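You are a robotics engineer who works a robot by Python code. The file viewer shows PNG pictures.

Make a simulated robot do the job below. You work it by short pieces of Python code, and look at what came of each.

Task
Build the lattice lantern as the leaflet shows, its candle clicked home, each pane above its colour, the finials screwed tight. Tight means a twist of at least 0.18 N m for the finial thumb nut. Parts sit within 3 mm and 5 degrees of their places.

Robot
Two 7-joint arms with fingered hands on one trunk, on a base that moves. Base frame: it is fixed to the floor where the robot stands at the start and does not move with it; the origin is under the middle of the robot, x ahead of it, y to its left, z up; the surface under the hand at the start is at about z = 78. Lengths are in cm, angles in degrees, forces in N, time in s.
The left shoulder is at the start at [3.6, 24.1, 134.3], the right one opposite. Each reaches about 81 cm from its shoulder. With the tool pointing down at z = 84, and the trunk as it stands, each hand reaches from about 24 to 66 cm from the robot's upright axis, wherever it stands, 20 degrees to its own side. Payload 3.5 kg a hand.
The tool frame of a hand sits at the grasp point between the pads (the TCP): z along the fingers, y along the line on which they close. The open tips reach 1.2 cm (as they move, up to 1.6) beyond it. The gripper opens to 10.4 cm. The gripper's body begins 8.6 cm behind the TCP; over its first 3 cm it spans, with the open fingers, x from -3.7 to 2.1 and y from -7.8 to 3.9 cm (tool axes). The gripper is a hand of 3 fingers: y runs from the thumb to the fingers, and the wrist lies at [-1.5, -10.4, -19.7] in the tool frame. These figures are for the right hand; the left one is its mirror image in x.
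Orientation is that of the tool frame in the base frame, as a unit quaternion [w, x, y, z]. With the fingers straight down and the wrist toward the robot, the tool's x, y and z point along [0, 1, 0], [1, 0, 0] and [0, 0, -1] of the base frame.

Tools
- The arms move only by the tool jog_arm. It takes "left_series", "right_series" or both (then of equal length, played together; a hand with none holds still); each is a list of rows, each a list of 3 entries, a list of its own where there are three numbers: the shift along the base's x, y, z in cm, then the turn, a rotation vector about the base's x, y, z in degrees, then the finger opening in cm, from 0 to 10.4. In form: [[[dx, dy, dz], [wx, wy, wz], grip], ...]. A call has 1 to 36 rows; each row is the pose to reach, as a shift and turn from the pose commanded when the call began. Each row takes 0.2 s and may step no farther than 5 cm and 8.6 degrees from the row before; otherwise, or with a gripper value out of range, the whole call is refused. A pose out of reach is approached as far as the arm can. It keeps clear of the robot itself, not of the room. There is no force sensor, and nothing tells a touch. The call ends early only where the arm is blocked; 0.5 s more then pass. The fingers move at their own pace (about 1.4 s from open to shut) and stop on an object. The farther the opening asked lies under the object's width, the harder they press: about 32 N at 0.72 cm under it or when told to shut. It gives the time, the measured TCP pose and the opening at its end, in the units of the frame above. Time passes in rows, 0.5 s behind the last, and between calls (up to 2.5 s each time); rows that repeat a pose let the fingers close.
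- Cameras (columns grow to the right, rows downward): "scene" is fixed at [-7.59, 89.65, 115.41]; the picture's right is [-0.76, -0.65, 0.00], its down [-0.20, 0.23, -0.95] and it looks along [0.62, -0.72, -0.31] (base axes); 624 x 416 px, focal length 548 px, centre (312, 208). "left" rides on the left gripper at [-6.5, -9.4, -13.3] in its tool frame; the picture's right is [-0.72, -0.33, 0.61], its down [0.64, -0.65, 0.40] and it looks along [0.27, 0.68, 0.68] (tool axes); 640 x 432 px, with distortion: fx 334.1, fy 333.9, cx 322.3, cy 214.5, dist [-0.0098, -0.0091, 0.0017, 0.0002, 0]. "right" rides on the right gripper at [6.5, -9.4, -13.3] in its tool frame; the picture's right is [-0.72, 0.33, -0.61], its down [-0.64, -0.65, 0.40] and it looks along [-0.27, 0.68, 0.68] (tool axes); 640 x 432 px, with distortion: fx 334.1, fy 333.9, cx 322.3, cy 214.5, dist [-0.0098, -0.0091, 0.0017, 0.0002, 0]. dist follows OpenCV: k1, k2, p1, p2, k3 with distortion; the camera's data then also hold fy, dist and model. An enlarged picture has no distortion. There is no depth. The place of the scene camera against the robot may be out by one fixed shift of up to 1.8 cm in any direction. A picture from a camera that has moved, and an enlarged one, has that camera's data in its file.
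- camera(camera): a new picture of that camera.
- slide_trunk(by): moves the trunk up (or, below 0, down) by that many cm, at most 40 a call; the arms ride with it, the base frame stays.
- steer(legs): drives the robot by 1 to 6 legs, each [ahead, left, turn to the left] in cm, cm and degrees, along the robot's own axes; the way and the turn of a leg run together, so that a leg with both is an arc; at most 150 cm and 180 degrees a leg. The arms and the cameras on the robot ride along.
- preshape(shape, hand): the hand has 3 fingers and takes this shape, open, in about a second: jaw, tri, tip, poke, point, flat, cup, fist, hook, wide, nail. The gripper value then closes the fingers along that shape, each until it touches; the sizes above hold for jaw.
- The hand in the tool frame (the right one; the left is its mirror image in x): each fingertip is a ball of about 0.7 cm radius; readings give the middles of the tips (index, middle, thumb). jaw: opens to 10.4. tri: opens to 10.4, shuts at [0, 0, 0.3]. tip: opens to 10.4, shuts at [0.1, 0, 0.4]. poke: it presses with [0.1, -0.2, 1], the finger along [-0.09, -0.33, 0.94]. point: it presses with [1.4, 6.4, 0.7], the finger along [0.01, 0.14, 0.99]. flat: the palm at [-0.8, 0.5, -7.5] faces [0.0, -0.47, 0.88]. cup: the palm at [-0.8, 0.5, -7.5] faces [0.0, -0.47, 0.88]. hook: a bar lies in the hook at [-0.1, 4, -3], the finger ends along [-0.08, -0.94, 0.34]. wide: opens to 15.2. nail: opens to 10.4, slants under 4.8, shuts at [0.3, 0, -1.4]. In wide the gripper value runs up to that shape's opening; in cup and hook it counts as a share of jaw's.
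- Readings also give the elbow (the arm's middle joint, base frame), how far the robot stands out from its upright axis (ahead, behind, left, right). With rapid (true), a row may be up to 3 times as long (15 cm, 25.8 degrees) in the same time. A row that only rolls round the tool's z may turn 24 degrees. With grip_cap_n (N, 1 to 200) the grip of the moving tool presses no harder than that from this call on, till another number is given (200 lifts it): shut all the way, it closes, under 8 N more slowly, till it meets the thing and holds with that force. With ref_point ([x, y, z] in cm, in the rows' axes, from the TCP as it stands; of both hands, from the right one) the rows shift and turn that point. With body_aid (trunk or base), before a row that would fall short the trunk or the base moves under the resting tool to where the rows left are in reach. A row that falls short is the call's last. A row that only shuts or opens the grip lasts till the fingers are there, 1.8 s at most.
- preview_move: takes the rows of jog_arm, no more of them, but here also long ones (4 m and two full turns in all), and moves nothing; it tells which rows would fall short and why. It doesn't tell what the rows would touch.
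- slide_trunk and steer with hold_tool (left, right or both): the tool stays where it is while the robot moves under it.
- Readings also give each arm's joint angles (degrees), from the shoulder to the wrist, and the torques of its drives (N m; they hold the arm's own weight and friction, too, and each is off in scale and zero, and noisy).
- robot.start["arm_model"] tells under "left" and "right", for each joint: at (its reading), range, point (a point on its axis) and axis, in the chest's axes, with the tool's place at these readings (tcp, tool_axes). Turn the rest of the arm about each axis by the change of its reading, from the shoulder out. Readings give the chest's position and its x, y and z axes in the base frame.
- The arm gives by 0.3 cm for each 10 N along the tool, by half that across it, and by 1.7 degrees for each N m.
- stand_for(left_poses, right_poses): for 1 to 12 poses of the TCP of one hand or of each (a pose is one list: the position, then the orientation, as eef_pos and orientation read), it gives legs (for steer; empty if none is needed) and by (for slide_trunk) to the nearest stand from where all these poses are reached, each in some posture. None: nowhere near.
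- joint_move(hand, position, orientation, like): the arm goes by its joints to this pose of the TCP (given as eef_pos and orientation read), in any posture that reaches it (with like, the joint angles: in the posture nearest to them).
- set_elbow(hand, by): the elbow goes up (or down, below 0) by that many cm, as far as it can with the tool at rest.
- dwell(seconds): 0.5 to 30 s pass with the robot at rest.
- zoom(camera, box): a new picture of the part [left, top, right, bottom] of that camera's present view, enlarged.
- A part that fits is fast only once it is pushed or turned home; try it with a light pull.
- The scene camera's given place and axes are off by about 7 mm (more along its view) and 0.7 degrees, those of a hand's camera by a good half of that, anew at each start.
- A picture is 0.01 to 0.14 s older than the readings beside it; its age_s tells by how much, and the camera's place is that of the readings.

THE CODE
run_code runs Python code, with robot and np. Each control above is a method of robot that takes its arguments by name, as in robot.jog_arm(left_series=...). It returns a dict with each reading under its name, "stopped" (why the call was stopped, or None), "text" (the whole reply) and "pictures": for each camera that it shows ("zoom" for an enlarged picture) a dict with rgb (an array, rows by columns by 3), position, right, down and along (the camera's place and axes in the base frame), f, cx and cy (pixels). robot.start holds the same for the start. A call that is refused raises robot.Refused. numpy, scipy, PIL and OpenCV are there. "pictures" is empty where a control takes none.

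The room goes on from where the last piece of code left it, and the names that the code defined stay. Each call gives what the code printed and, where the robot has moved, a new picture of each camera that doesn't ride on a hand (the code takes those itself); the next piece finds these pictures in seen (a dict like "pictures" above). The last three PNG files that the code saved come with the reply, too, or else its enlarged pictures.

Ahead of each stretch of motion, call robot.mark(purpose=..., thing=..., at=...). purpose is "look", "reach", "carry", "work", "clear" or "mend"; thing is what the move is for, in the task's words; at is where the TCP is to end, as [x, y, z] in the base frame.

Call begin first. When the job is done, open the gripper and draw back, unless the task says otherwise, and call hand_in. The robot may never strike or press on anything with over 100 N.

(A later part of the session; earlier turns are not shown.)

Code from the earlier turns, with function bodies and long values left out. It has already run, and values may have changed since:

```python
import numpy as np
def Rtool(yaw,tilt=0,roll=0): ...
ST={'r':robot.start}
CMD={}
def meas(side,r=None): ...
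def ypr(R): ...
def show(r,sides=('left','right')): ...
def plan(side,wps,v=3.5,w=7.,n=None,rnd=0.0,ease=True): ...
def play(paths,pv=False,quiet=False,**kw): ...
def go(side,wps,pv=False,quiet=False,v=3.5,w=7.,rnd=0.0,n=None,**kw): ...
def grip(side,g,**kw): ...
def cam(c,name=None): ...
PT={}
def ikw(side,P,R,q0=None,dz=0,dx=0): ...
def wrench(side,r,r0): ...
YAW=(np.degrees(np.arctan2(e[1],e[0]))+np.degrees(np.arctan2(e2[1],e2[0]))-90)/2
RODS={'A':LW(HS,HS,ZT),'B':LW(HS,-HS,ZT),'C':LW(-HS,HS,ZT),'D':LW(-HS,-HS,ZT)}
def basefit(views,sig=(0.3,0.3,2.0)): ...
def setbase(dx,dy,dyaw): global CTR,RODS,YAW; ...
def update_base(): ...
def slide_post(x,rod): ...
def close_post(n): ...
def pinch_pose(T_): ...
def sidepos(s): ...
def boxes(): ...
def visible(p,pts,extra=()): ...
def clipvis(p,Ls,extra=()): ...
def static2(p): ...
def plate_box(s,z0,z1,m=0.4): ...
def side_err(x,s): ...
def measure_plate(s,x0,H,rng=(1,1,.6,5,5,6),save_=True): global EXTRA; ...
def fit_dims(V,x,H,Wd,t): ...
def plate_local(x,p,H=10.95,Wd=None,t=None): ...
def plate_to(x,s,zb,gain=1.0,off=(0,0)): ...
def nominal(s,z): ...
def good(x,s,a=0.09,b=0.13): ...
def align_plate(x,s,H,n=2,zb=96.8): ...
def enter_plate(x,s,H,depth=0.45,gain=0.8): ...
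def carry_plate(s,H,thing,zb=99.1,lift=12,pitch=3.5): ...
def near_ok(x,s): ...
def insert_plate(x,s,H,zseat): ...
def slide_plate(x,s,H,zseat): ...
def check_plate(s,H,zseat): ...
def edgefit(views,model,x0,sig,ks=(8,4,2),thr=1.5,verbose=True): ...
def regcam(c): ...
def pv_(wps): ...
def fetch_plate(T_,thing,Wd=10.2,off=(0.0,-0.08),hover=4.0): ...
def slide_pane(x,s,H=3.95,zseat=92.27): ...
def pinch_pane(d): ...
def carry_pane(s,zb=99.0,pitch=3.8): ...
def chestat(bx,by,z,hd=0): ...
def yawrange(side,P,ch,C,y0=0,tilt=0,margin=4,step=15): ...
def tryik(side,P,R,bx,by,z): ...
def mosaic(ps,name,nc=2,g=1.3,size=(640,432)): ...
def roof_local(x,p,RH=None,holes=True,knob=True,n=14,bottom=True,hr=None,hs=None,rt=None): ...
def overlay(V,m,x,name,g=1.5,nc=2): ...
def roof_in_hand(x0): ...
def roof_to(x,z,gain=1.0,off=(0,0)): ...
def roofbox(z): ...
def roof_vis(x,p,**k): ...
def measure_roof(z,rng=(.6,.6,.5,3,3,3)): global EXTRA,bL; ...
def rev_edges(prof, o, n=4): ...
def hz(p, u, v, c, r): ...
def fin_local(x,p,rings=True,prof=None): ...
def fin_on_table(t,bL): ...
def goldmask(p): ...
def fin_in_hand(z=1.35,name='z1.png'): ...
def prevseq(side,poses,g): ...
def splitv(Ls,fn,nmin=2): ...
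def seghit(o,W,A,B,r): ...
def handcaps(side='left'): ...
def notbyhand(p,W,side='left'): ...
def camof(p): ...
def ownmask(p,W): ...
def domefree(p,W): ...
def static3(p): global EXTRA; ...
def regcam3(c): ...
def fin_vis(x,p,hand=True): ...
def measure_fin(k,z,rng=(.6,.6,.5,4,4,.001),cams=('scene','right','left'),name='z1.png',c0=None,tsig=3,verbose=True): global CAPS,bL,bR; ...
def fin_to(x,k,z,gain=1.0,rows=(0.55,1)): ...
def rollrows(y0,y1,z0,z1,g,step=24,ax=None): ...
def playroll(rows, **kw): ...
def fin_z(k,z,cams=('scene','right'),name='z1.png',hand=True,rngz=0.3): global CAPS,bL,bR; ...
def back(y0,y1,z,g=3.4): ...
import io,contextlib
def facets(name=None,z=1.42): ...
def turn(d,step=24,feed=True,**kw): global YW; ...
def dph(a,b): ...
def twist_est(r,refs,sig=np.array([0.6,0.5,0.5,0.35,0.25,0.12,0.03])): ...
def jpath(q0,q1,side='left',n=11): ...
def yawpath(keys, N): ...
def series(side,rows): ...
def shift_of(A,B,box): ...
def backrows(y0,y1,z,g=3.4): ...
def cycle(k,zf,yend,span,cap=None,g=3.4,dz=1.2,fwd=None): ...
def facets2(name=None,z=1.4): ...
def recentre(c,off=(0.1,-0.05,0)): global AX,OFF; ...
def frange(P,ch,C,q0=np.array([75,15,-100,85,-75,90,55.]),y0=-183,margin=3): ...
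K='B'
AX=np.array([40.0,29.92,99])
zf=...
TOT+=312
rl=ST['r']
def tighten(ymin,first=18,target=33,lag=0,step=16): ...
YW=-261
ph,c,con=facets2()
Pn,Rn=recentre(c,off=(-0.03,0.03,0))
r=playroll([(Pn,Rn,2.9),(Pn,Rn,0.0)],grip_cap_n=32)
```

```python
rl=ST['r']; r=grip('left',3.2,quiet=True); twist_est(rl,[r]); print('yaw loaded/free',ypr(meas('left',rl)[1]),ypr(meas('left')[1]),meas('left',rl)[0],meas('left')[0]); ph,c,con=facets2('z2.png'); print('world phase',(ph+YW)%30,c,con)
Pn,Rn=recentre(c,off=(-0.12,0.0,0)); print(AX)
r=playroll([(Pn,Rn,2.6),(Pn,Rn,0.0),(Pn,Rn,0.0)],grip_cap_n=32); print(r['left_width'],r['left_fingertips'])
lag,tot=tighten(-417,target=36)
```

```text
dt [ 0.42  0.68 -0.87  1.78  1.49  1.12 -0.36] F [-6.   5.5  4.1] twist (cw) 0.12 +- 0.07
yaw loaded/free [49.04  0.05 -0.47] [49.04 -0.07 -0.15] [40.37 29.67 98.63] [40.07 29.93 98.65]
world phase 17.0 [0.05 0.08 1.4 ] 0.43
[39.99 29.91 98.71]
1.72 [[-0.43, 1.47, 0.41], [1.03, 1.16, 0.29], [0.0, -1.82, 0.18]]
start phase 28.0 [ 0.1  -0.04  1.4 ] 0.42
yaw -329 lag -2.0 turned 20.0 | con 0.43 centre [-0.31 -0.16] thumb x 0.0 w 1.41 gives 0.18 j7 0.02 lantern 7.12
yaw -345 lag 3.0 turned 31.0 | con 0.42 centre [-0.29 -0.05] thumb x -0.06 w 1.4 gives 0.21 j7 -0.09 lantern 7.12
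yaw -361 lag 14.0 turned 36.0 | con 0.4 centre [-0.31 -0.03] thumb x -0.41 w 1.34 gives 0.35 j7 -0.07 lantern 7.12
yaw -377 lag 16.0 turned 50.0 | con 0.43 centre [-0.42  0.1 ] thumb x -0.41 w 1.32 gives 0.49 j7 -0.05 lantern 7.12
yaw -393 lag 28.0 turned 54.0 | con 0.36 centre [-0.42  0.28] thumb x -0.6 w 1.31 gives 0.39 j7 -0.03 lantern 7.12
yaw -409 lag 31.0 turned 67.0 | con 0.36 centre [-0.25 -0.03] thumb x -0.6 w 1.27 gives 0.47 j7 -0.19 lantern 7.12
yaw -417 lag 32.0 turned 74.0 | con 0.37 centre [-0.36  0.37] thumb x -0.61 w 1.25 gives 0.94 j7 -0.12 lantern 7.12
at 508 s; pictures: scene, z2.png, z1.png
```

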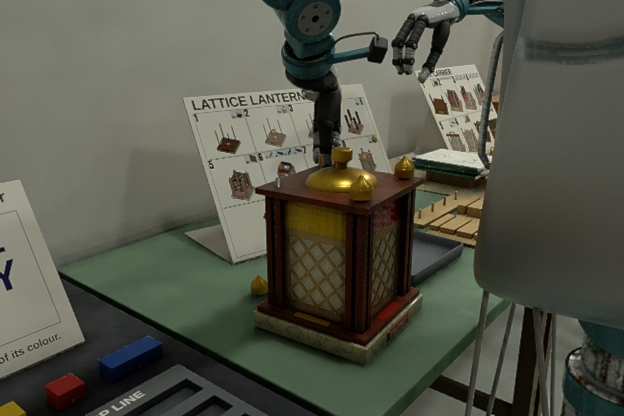

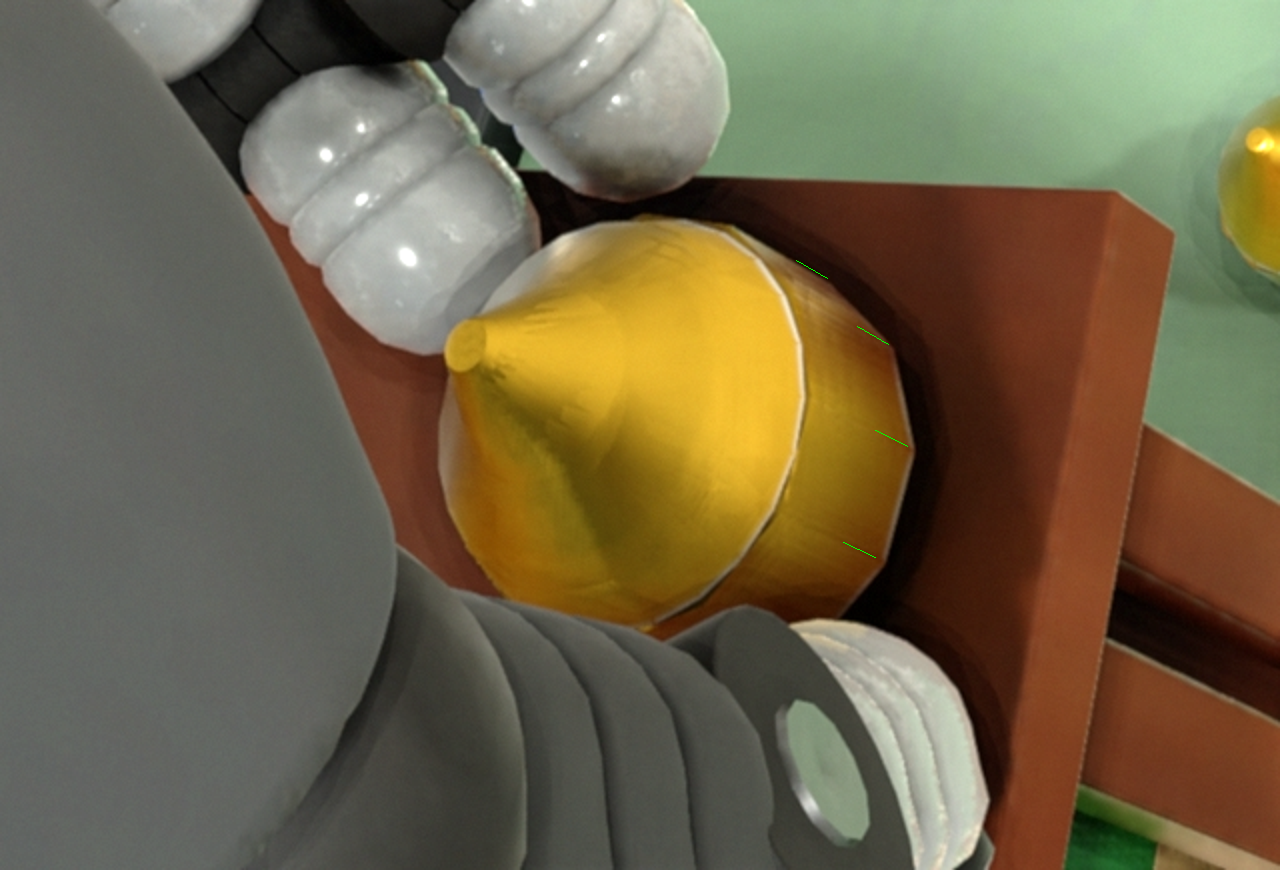

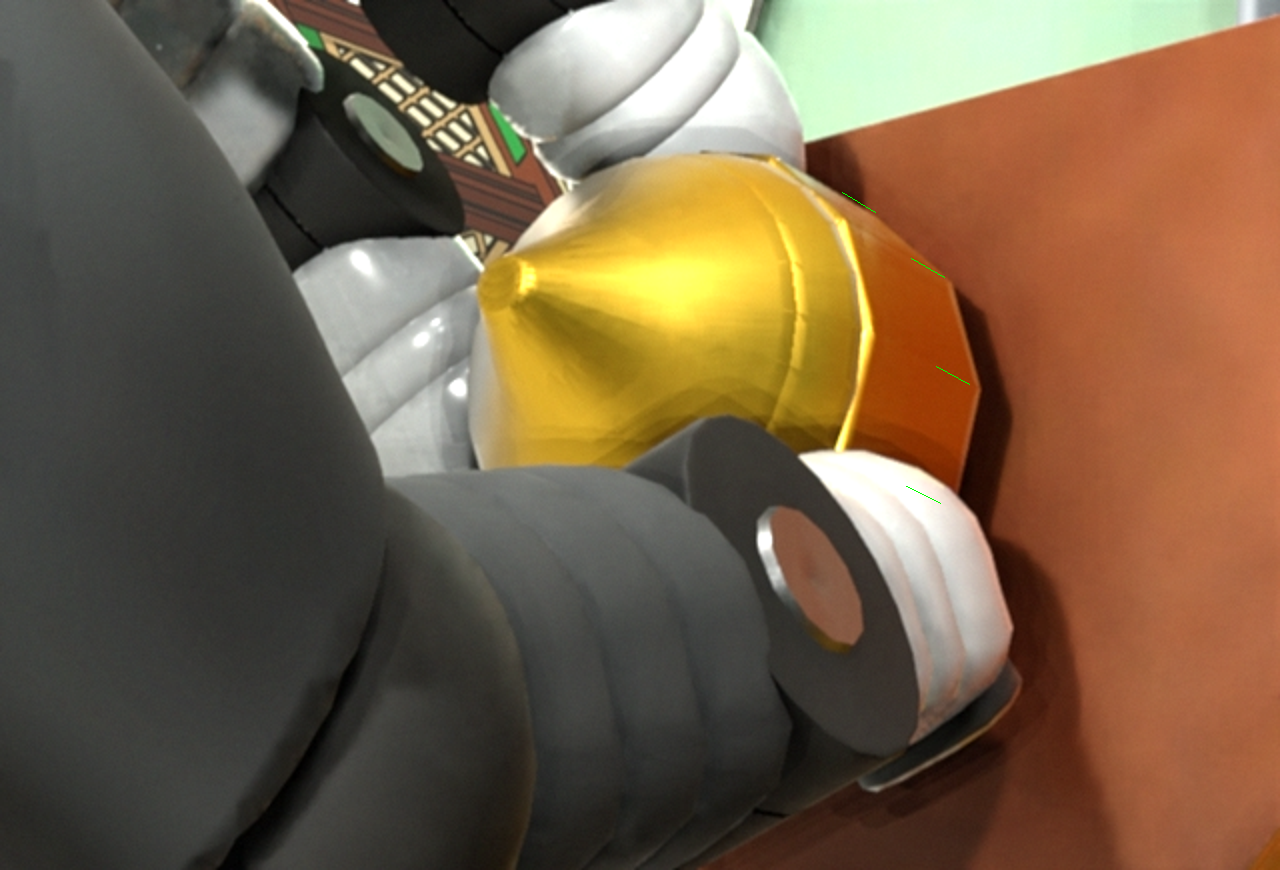

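```python
rl=ST['r']; r=grip('left',3.9,quiet=True,grip_cap_n=10); twist_est(rl,[r]); print('yaw loaded/free',ypr(meas('left',rl)[1]),ypr(meas('left')[1]),meas('left',rl)[0],meas('left')[0]); ph,c,con=facets2('z2.png'); print('world phase',(ph+YW)%30,c,con); update_base(); x=fin_z(K,97.37,rngz=0.2)
FINS=['D','C','B']
t1=PT['f1']; P,R=CMD['left']; Yg=-118; Rg=Rtool(Yg); G=np.r_[t1[:2],79.55]-Rg.apply([0.15,0.0,0])
keys=[(0,P,-417,4.0),(2,P+[0.2,0,3.6],-400,4.2),(9,[43,33,103],-240,4.2),(14,[48.5,37.5,101.5],-125,4.2),(15,[49,38,99.5],Yg,4.2),(17,[48.6,37.7,93],Yg,4.2),(19.3,G+[0.3,0.1,5.6],Yg,4.2),(20,G+[0.2,0.1,5],Yg,4.2)]
pl=yawpath(keys,20); ser=series('left',pl); print(np.diff([0]+[s[1][2] for s in ser]).round(1))
print(robot.preview_move(left_series=ser+[[(G-P).tolist(),ser[-1][1],4]])['text'])
q=np.array(ST['r']['left_joint angles'])
for p,r_,g in pl[1::2]+[(G,Rg,4)]:
    q,e,el=ikw('left',p,r_,q0=q); print(p,ypr(r_)[0].round(),q,e,el)
```

```text
dt [-0.62 -1.93  1.22  1.2  -0.08 -1.22 -0.16] F [-1.2 -4.9 -1. ] twist (cw) 0.42 +- 0.06
yaw loaded/free [-56.06  -0.04   0.25] [-57.01  -0.21  -0.3 ] [40.26 30.22 98.61] [40.18 30.05 98.73]
world phase 6.0 [-0.18  0.06  1.4 ] 0.46
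fit [ 0.01 -0.02 -0.09] n [107, 91] med res 0.53 inl 0.86
>> z 97.394 xy [ 0.04 -0.01] tilt [0.13 0.27] cmd z - foot 1.316
[ 8.5 11.7 19.7 22.9 22.9 22.9 22.9 22.9 22.9 23.  23.  23.  23.  19.4  9.   1.6  0.   0.   0.   0. ]
every row is in reach
left fingertips at the last pose, as now bent (base frame): [[45.5, 35.1, 79.2], [46.9, 34.3, 79.2], [48.5, 39.6, 79.3]]
[ 40.35  30.07 101.93] -37.0 [ 116.   26. -121.  127. -129.   49.  -97.] 0.0 [ 32.1  62.3 134.6]
[ 41.06  30.84 102.51] 6.0 [ 116.   13. -117.  124. -119.   78.  -57.] 0.0 [ 33.7  55.8 135.4]
[ 41.84  31.7  102.7 ] 51.0 [ 113.    2. -114.  106.  -96.   96.  -28.] 0.0 [ 34.3  49.9 134.2]
[ 42.61  32.57 102.9 ] 97.0 [ 108.   -3. -113.   82.  -75.  106.   -4.] 0.0 [ 34.7  47.4 131.6]
[ 44.1  33.9 102.7] 143.0 [ 103.   -1. -112.   62.  -58.  109.   22.] 0.0 [ 35.2  48.2 129. ]
[ 46.3  35.7 102.1] -171.0 [ 100.    8. -111.   55.  -45.   99.   52.] 0.0 [ 35.4  52.9 127.6]
[ 48.37  37.41 101.12] -129.0 [ 101.   22. -113.   67.  -38.   75.   82.] 0.0 [ 34.1  60.4 127.9]
[48.8  37.85 96.25] -118.0 [  97.   25. -115.   69.  -39.   65.   87.] 0.0 [ 33.7  61.6 125.8]
[48.09 37.47 89.59] -118.0 [  89.   22. -116.   64.  -40.   60.   83.] 0.0 [ 33.9  60.4 121.8]
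[47.33 37.18 84.55] -118.0 [  83.   19. -116.   59.  -40.   58.   79.] 0.0 [ 33.6  59.1 118.6]
[47.13 37.08 79.55] -118.0 [  76.   15. -115.   48.  -40.   59.   72.] 0.0 [ 33.   56.6 114.9]
at 509 s; pictures: scene, z2.png, z1.png
```

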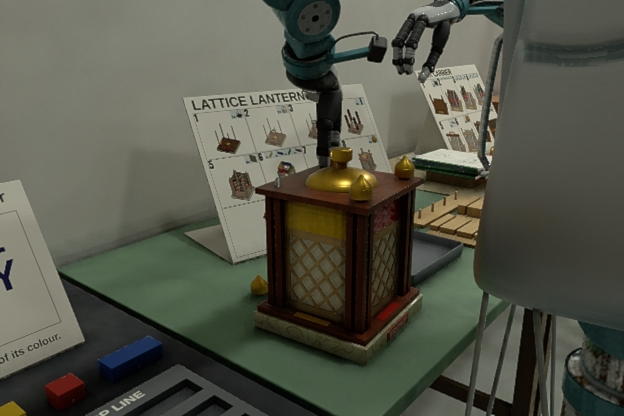

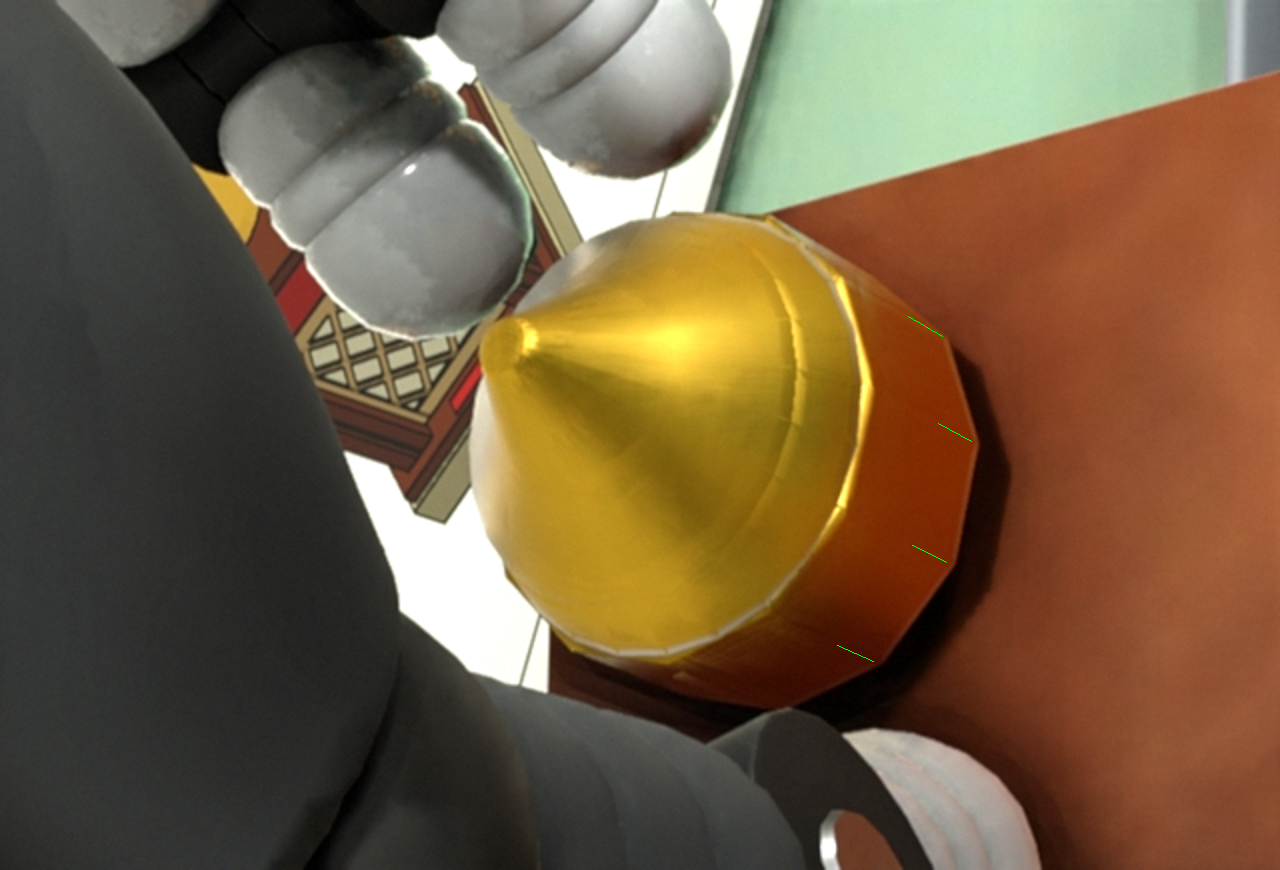

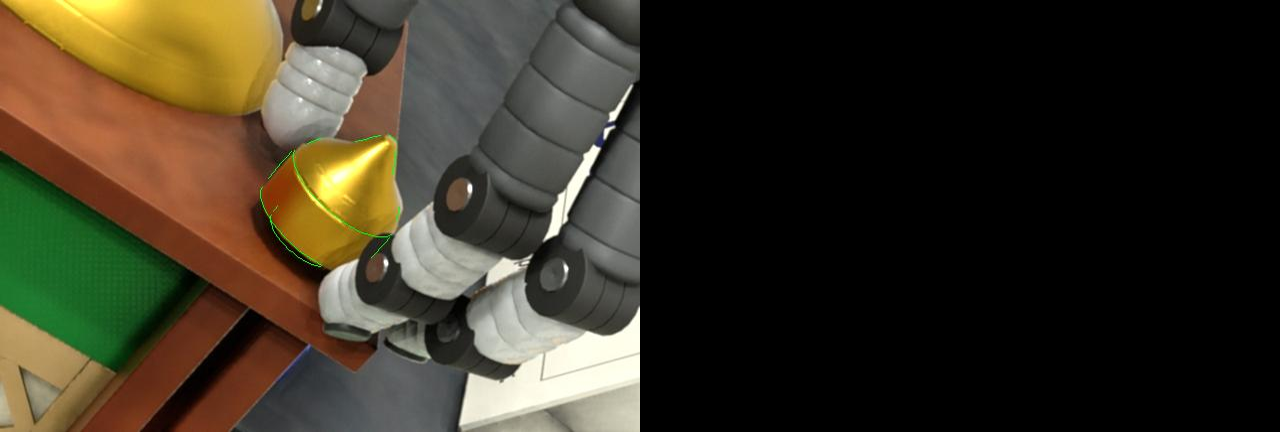

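```python
robot.mark(purpose='reach',thing='finial',at=G.tolist())
r=playroll(pl,rapid=True); show(r,('left',))
bL=cam('left'); xf_=fin_on_table(t1,bL); print(meas('left')[0]-CMD['left'][0])
```

```text
t 513.7 stopped: None
left P [47.45 37.24 84.39] ypr [-118.13    0.08   -0.33] w 3.99 | cmd [47.33 37.18 84.55] [-118.   -0.    0.] 
   q [80.1, 20.3, -110.0, 58.3, -46.6, 60.5, 80.8] elbow [33.38, 59.18, 117.35] 
   tq [15.37, 0.68, 4.71, -0.05, 0.45, 0.05, 0.07] tips [[-0.58, 2.82, 0.37], [1.11, 2.8, 0.39], [0.02, -2.86, 0.3]]
chest [3.24, 27.36, 126.17] pitch 5.0 base [0.3, 27.13, 0.1]
coarse [47.42 36.96 78.21  0.01 -0.01 -0.01] 0.86
fit [47.43 36.96 78.21  0.01 -0.01 -0.01] n [54] med res 0.66 inl 0.81
finial [47.43 36.96 78.21] vs [47.26 37.01 81.2 ]
[ 0.12  0.06 -0.16]
at 514 s; pictures: scene, z1.png
```

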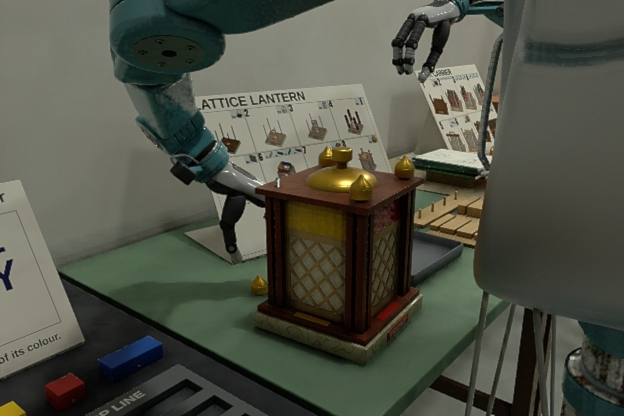

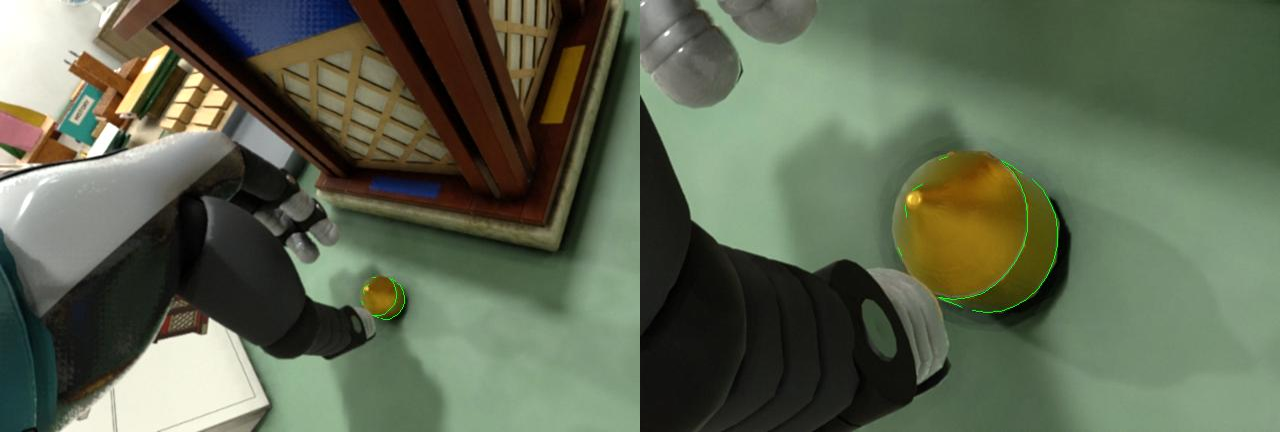

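```python
G=np.r_[47.3,36.94,79.62]-Rg.apply([0.15,0.0,0])
r=go('left',[(G,Rg,3.9,1.6)]); ph,c,con=facets2('z2.png',z=meas('left')[0][2]-78.2); print(c)
P,R=CMD['left']; d=R.apply([c[0]-0.15,c[1]-0.08,0]); d=d*0.8 if np.linalg.norm(d)>0.15 else d*0; d[2]=np.clip(1.35-c[2],-0.3,0.3) if abs(1.35-c[2])>0.15 else 0; print(d)
rows=([(P+d,R,3.3)] if np.any(d) else [])+[(P+d,R,0.0)]
r=play({'left':rows},grip_cap_n=10); x,p1=fin_in_hand(1.38)
```

```text
t 515.0 stopped: None
left P [47.07 37.05 79.65] ypr [-118.02    0.08   -0.33] w 3.89 | cmd [47.17 37.01 79.62] [-118.   -0.    0.] 
   q [73.4, 15.7, -109.1, 47.7, -46.3, 60.7, 74.5] elbow [32.58, 57.03, 114.33] 
   tq [15.56, 0.2, 4.4, 0.08, 0.45, 0.11, 0.05] tips [[-0.62, 2.69, 0.42], [1.09, 2.66, 0.43], [0.01, -2.79, 0.29]]
chest [3.25, 27.36, 126.17] pitch 5.0 base [0.3, 27.13, 0.1]
[ 0.22 -0.08  1.45]
[0.11 0.09 0.  ]
t 516.7 stopped: None
left P [47.35 37.23 79.55] ypr [-118.02   -0.08   -0.14] w 1.98 | cmd [47.28 37.1  79.62] [-118.   -0.    0.] 
   q [73.4, 15.4, -109.0, 46.8, -46.3, 61.2, 74.1] elbow [32.47, 56.75, 114.25] 
   tq [14.68, -0.18, 4.5, -0.42, 0.58, 0.25, -0.03] tips [[-0.61, 1.38, 0.39], [1.15, 1.43, 0.41], [-0.03, -2.11, 0.33]]
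chest [3.25, 27.36, 126.17] pitch 5.0 base [0.3, 27.13, 0.1]
coarse [47.59 37.15 78.17 -1.75 -0.63  0.01] 0.63
fit [47.57 37.18 78.17 -0.61  0.12  0.01] n [45] med res 0.61 inl 0.73
in tool [ 0.22 -0.05  1.37] axis [0.32 0.67]
at 517 s; pictures: scene, z2.png, z1.png
```

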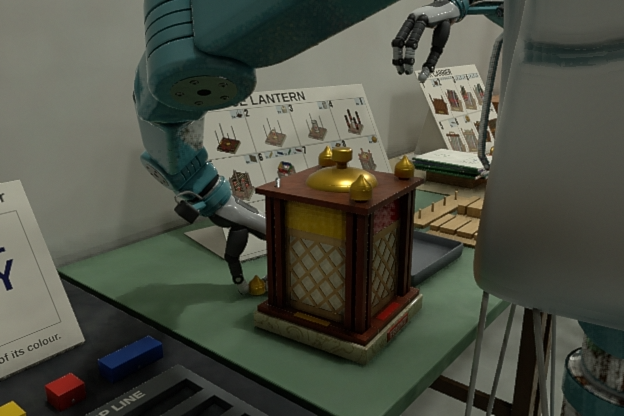

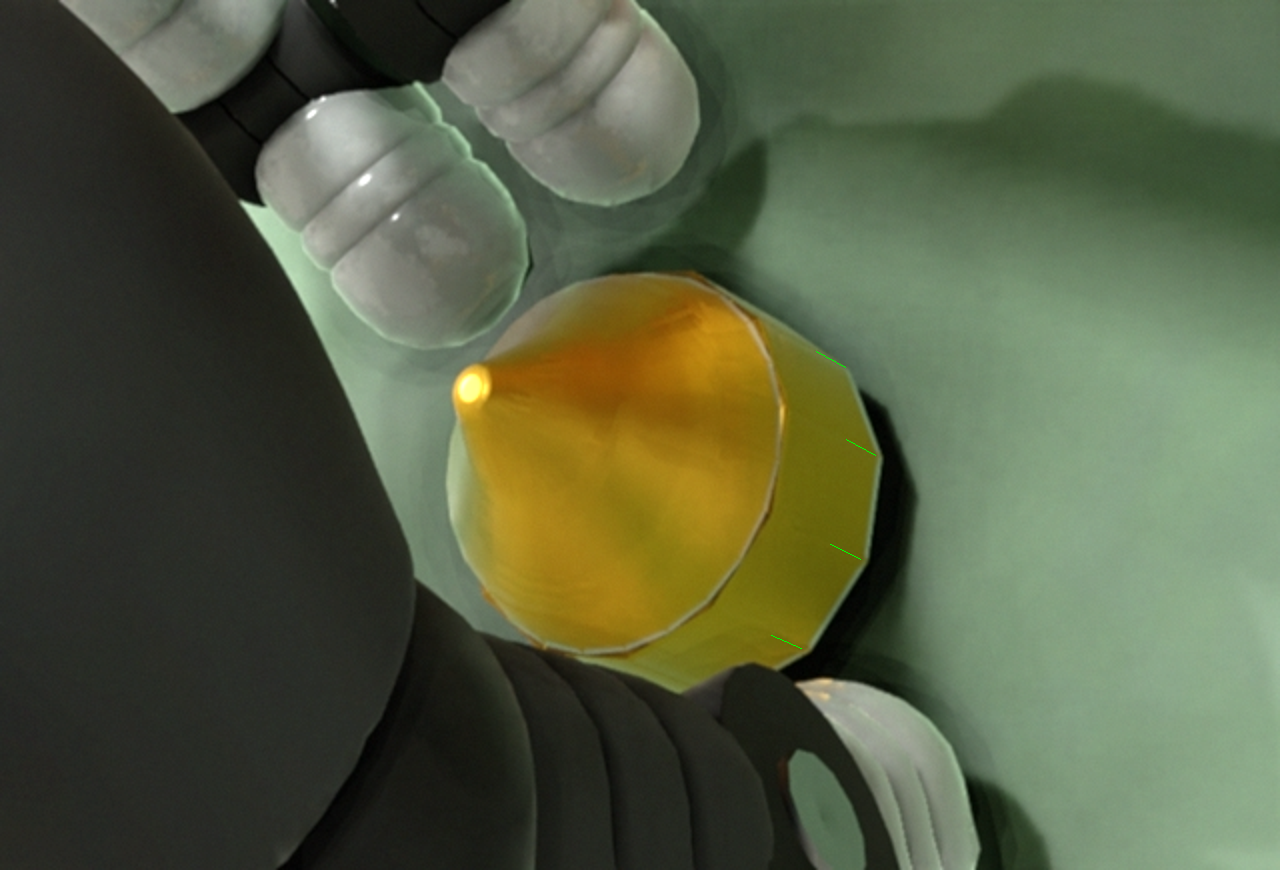

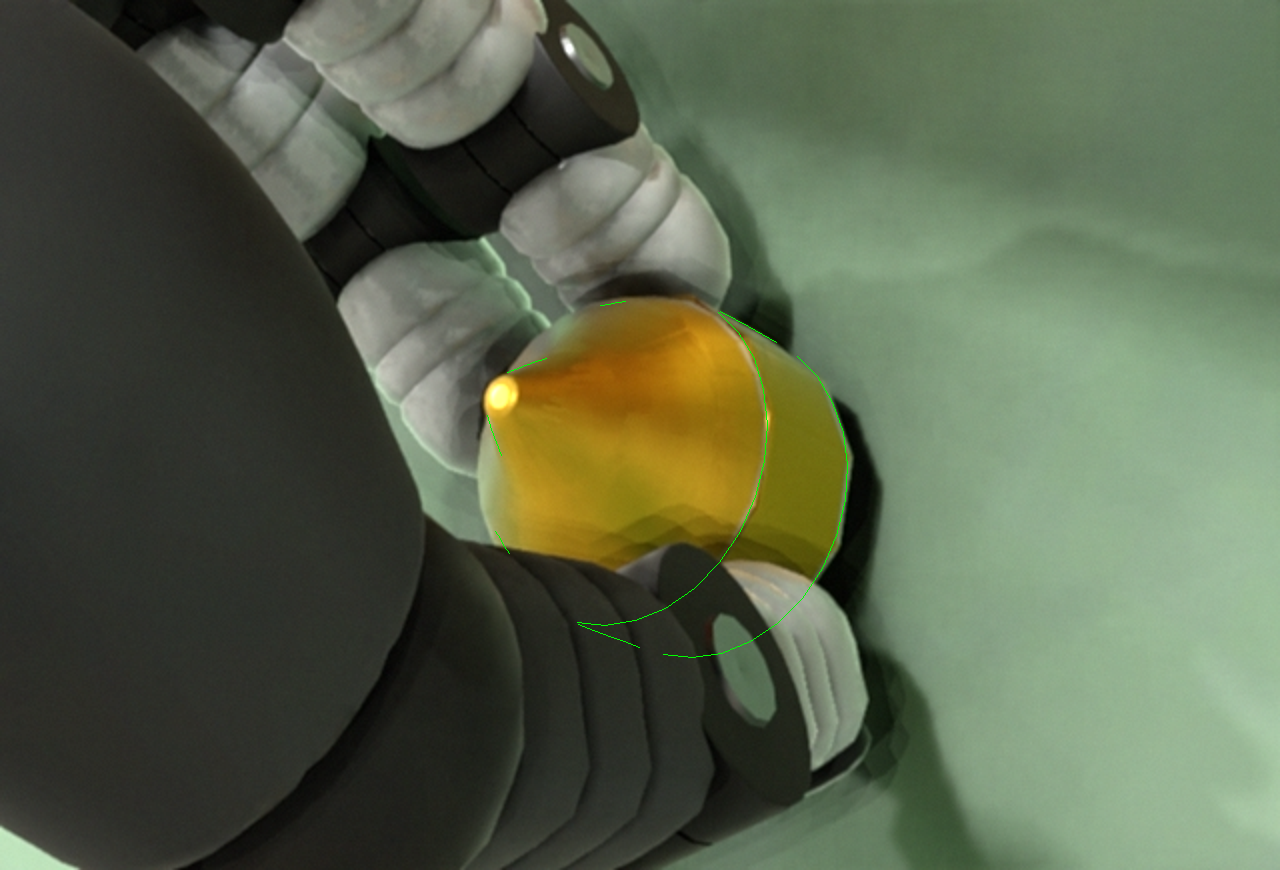

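```python
P,R=CMD['left']; K='A'; Y0=-105; Rh=Rtool(Y0); H=np.r_[RODS[K][:2],100.35]-Rh.apply([0.2,-0.08,0])
wps=[(P+[0.2,0.05,3],R,None,1.6),(P+[1.3,0.6,12],R,None,3.5),([47.8,38.3,101.2],Rtool(-115),None,3.5),(H+[1.0,-0.3,1.9],Rh,None,3.0),(H,Rh,None,1.2)]
pl=plan('left',wps,rnd=0.9,w=8.); print(len(pl))
seq=[(p,ypr(r_)[0]) for p,r_,g in pl]+[(H-[0,0,1.5],y) for y in range(Y0-24,-420,-24)]
txt=prevseq('left',seq,0.0); print(txt)
if 'every row is in reach' in txt:
    robot.mark(purpose='carry',thing='finial',at=(H-[0,0,1.3]).tolist())
    r=play({'left':pl}); update_base(); x,V=measure_fin(K,98.95,rng=(.6,.6,.5,5,5,.001))
```

```text
14
every row is in reach
left fingertips at the last pose, as now bent (base frame): [[38.7, 40.0, 98.5], [40.1, 40.9, 98.5], [37.2, 43.3, 98.6]]
t 520.0 stopped: None
left P [ 38.41  41.44 100.37] ypr [-105.06   -0.      0.  ] w 1.54 | cmd [ 38.32  41.43 100.35] [-105.   -0.    0.] 
   q [109.7, 48.3, -119.7, 110.8, -51.4, 47.5, 114.6] elbow [26.73, 72.4, 129.71] 
   tq [11.45, -1.22, 6.34, -0.59, 0.55, -0.13, -0.03] tips [[-0.58, 1.39, 0.49], [1.12, 1.34, 0.36], [0.12, -2.01, 0.4]]
chest [3.39, 27.2, 126.02] pitch 5.1 base [0.3, 27.13, 0.1]
fit [ 0.02 -0.02 -0.07] n [107, 96] med res 0.66 inl 0.85
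fit [-0.04  0.03 -0.02  0.02 -0.   -0.01] n [146] med res 0.46 inl 0.93
fit [-0.11 -0.22  0.1   0.1  -0.07 -0.09] n [173] med res 0.29 inl 0.92
fit [-0.04  0.06 -0.04 -0.16  0.07  0.13] n [110] med res 0.25 inl 0.96
coarse [38.58 41.54 98.91  1.64  0.62  0.  ] 0.77
fit [38.56 41.53 98.89  1.7   0.44  0.  ] n [84, 14, 38] med res 0.73 inl 0.67
>> foot-rod [0.022, 0.067, 0.588] z 98.887 tilt [1.7  0.44] in cmd tool [ 0.2  -0.15  1.46]
at 520 s; pictures: scene, z1.png
```

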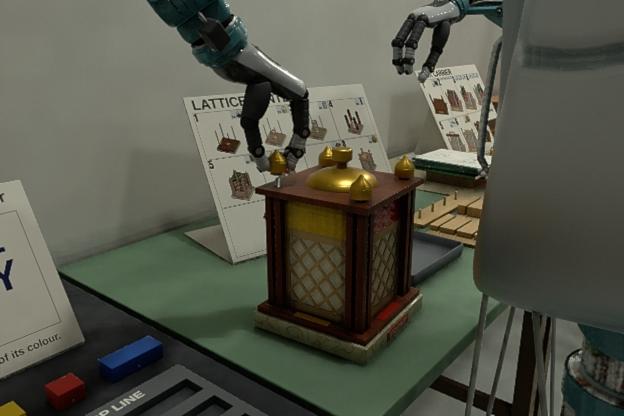

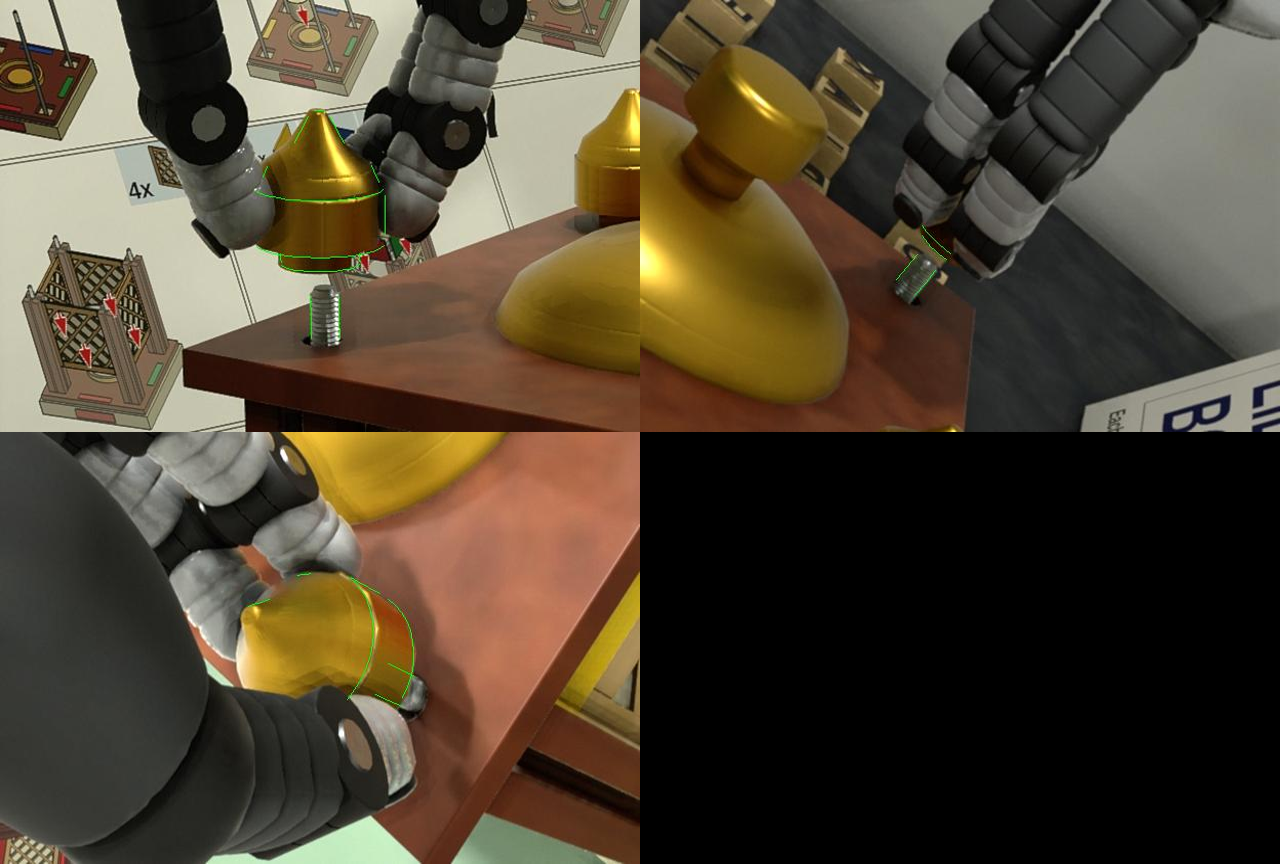

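```python
r0=ST['r']; r=fin_to(x,K,98.0,rows=(0.3,0.55,0.8,1)); print(wrench('left',r,r0))
x,V=measure_fin(K,98.1,rng=(.3,.3,.3,5,5,.001),name='z2.png')
if x[2]<98.15:
    r0=ST['r']; r=fin_to(x,K,97.58,gain=0.3,rows=(0.5,1)); print(wrench('left',r,r0))
    x,V=measure_fin(K,97.8,rng=(.2,.2,.3,5,5,.001))
```

```text
(array([-2.4, -0.1,  0. ]), array([ 0.48, -0.68,  0.49]), array([-0.2,  0.6, -0. ]))
fit [-0.03  0.02 -0.02  0.02 -0.   -0.01] n [130] med res 0.47 inl 0.9
fit [-0.06 -0.18  0.07  0.11 -0.14  0.04] n [162] med res 0.28 inl 0.92
fit [ 0.02  0.03 -0.08 -0.17  0.02  0.11] n [109] med res 0.24 inl 0.98
coarse [38.56 41.54 97.86  4.95  0.77  0.  ] 0.74
fit [38.53 41.5  97.91  2.66 -0.1   0.  ] n [86, 9, 37] med res 0.81 inl 0.67
>> foot-rod [-0.01, 0.044, -0.384] z 97.915 tilt [ 2.66 -0.1 ] in cmd tool [ 0.18 -0.19  1.55]
(array([ 0.3,  1.3, -2.4]), array([ 0.03, -0.11,  0.03]), array([ 0.6,  1.2, -2.3]))
fit [-0.03  0.02 -0.02  0.02 -0.   -0.01] n [128] med res 0.44 inl 0.94
fit [-0.06 -0.19  0.06  0.13 -0.12  0.03] n [161] med res 0.27 inl 0.93
fit [-0.04  0.01 -0.07 -0.23 -0.    0.09] n [109] med res 0.25 inl 0.98
coarse [38.56 41.49 97.72  3.92  1.67  0.  ] 0.77
fit [38.55 41.49 97.78  1.39  0.7   0.  ] n [80, 11, 36] med res 0.64 inl 0.71
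>> foot-rod [0.017, 0.03, -0.517] z 97.782 tilt [1.39 0.7 ] in cmd tool [ 0.21 -0.2   1.35]
at 522 s; pictures: scene, z2.png, z1.png
```

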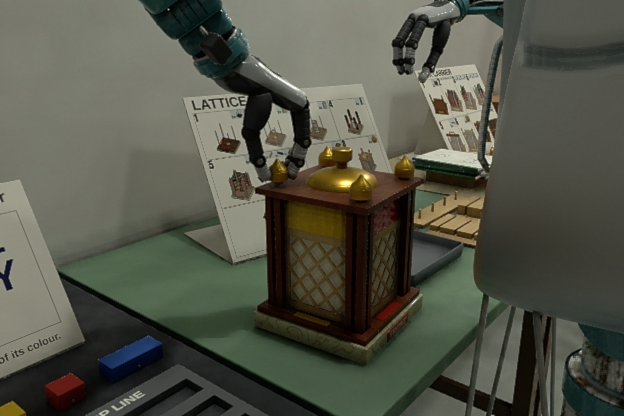

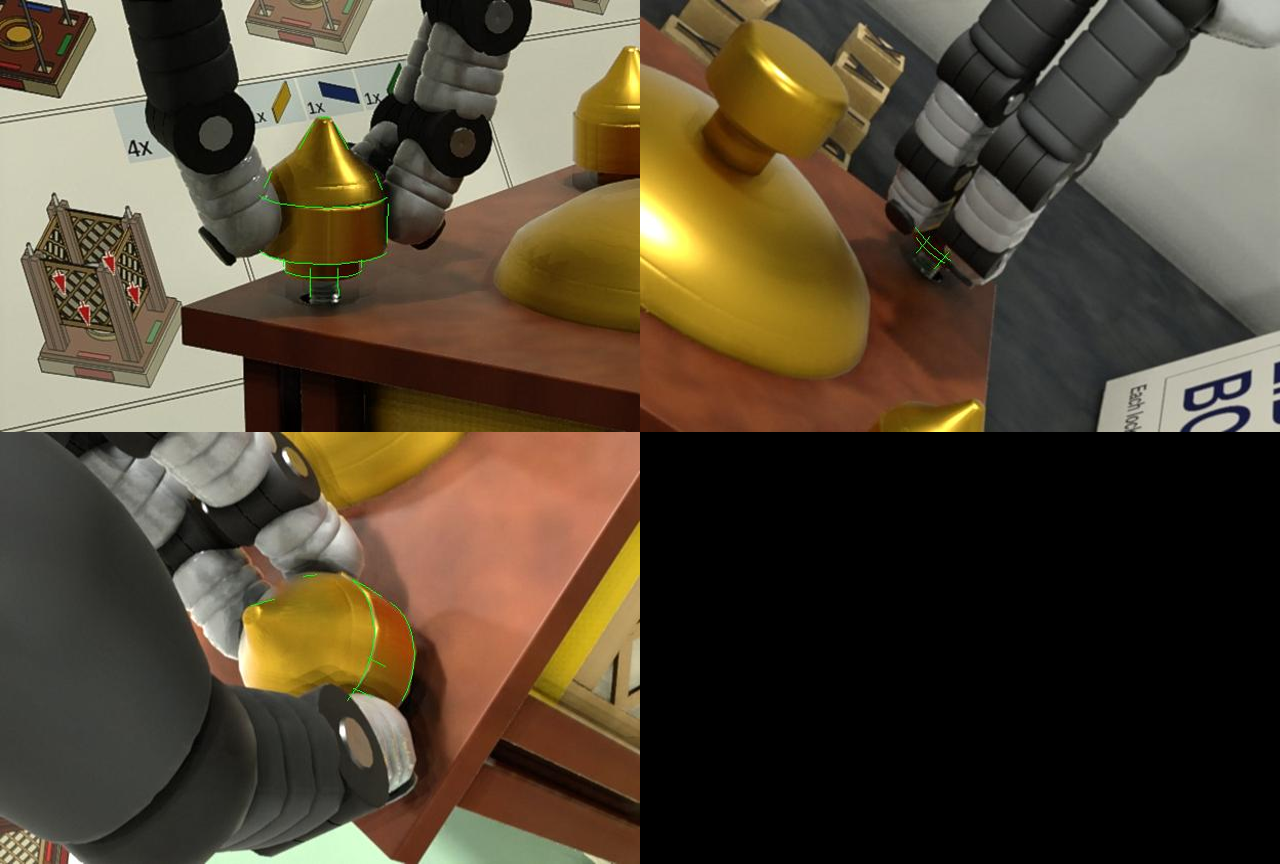

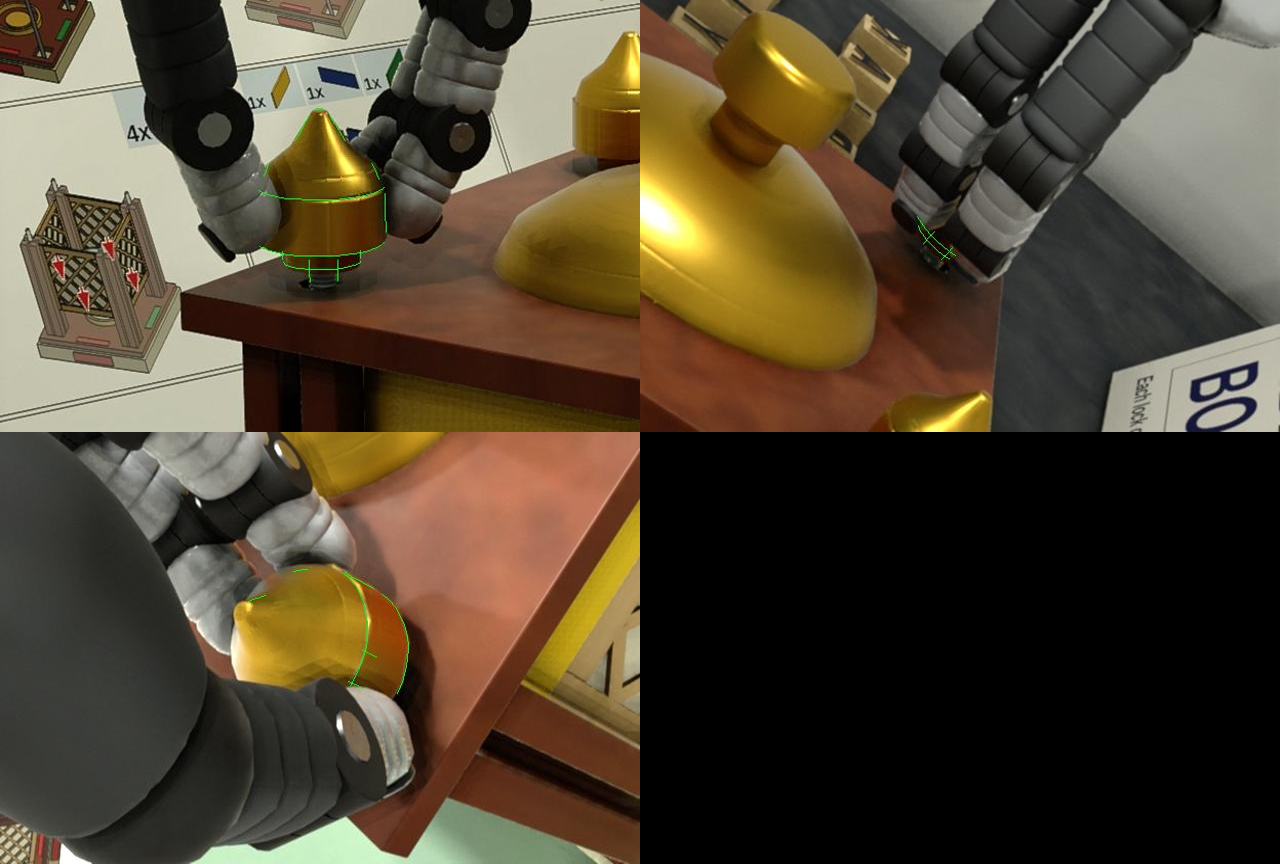

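```python
P,R=CMD['left']; OFF=np.array([0.18,-0.15,0]); AX=P+R.apply(OFF); print(AX,RODS[K]); ZC=P[2]
robot.mark(purpose='work',thing='finial',at=AX.tolist())
r=playroll(rollrows(-105,-417,ZC,ZC-0.09,0.0)); show(r,('left',)); update_base(); x=fin_z(K,97.69,name='z2.png'); TOT=312; print(facets2(z=1.42))
if not r['stopped'] and x[2]<97.74:
    AX=AX+[0.0,0.03,0]; OFF=np.array([0.15,-0.03,0]); zf=0.5*(97.69+x[2])
    for i in range(3):
        r=cycle(K,zf,-417,312,dz=1.37); TOT+=312; update_base(); ze=zf-0.0867; x=fin_z(K,ze,rngz=0.2); print(facets2(z=1.42))
        if r['stopped'] or abs(x[2]-ze)>0.06: print('check'); break
        zf=0.6*ze+0.4*x[2]
    print(TOT,zf)
```

```text
[38.51 41.45 99.13] [38.53 41.46 98.3 ]
t 525.3 stopped: None
left P [38.58 41.35 99.18] ypr [-57.01  -0.15   0.28] w 1.72 | cmd [38.45 41.23 99.04] [-57.  -0.   0.] 
   q [124.9, 47.0, -141.8, 130.3, -122.0, 22.6, -138.4] elbow [25.5, 72.23, 134.43] 
   tq [9.72, -2.34, 3.86, -0.8, -0.16, -0.02, -0.11] tips [[-0.55, 1.41, 0.33], [1.09, 1.22, 0.35], [-0.03, -1.92, 0.33]]
chest [3.29, 27.27, 125.96] pitch 5.1 base [0.3, 27.13, 0.1]
fit [ 0.02 -0.02 -0.09] n [107, 88] med res 0.55 inl 0.88
>> z 97.64 xy [0.03 0.02] tilt [-0.15  0.19] cmd z - foot 1.398
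(12.0, array([-0.04, -0.02,  1.42]), 0.46)
t 533.2 q [125.6, 46.0, -144.1, 130.0, -124.3, 20.4, -136.1] tq [9.56, -2.08, 3.9, -0.13, 0.07, -0.28, -0.03] yaw -57.48 w 1.55 [[-0.6, 1.59, 0.47], [1.04, 1.39, 0.46], [-0.09, -1.65, 0.33]]
fit [ 0.02 -0.02 -0.09] n [107, 85] med res 0.55 inl 0.9
>> z 97.564 xy [0.03 0.01] tilt [0.01 0.1 ] cmd z - foot 1.384
(13.0, array([0.23, 0.3 , 1.42]), 0.45)
t 541.0 q [126.4, 44.9, -144.9, 130.0, -124.8, 20.1, -134.7] tq [10.2, -2.4, 4.43, -0.7, -0.06, -0.44, -0.01] yaw -57.23 w 1.61 [[-0.61, 1.48, 0.33], [1.1, 1.33, 0.36], [0.02, -1.75, 0.27]]
fit [ 0.02 -0.01 -0.06] n [107, 85] med res 0.54 inl 0.89
>> z 97.5 xy [ 0.02 -0.01] tilt [0.14 0.14] cmd z - foot 1.356
(25.0, array([0.03, 0.06, 1.42]), 0.49)
t 549.3 q [126.5, 44.5, -145.6, 129.8, -126.3, 19.2, -133.1] tq [10.03, -1.88, 4.66, 0.26, 0.07, -0.65, 0.04] yaw -57.37 w 1.58 [[-0.49, 1.49, 0.53], [1.1, 1.33, 0.36], [0.02, -1.75, 0.27]]
fit [ 0.02 -0.02 -0.1 ] n [107, 91] med res 0.68 inl 0.87
>> z 97.411 xy [0.02 0.  ] tilt [0.07 0.23] cmd z - foot 1.364
(17.0, array([0.15, 0.08, 1.42]), 0.48)
1248 97.4072181674532
at 549 s; pictures: scene, z2.png, z1.png
```

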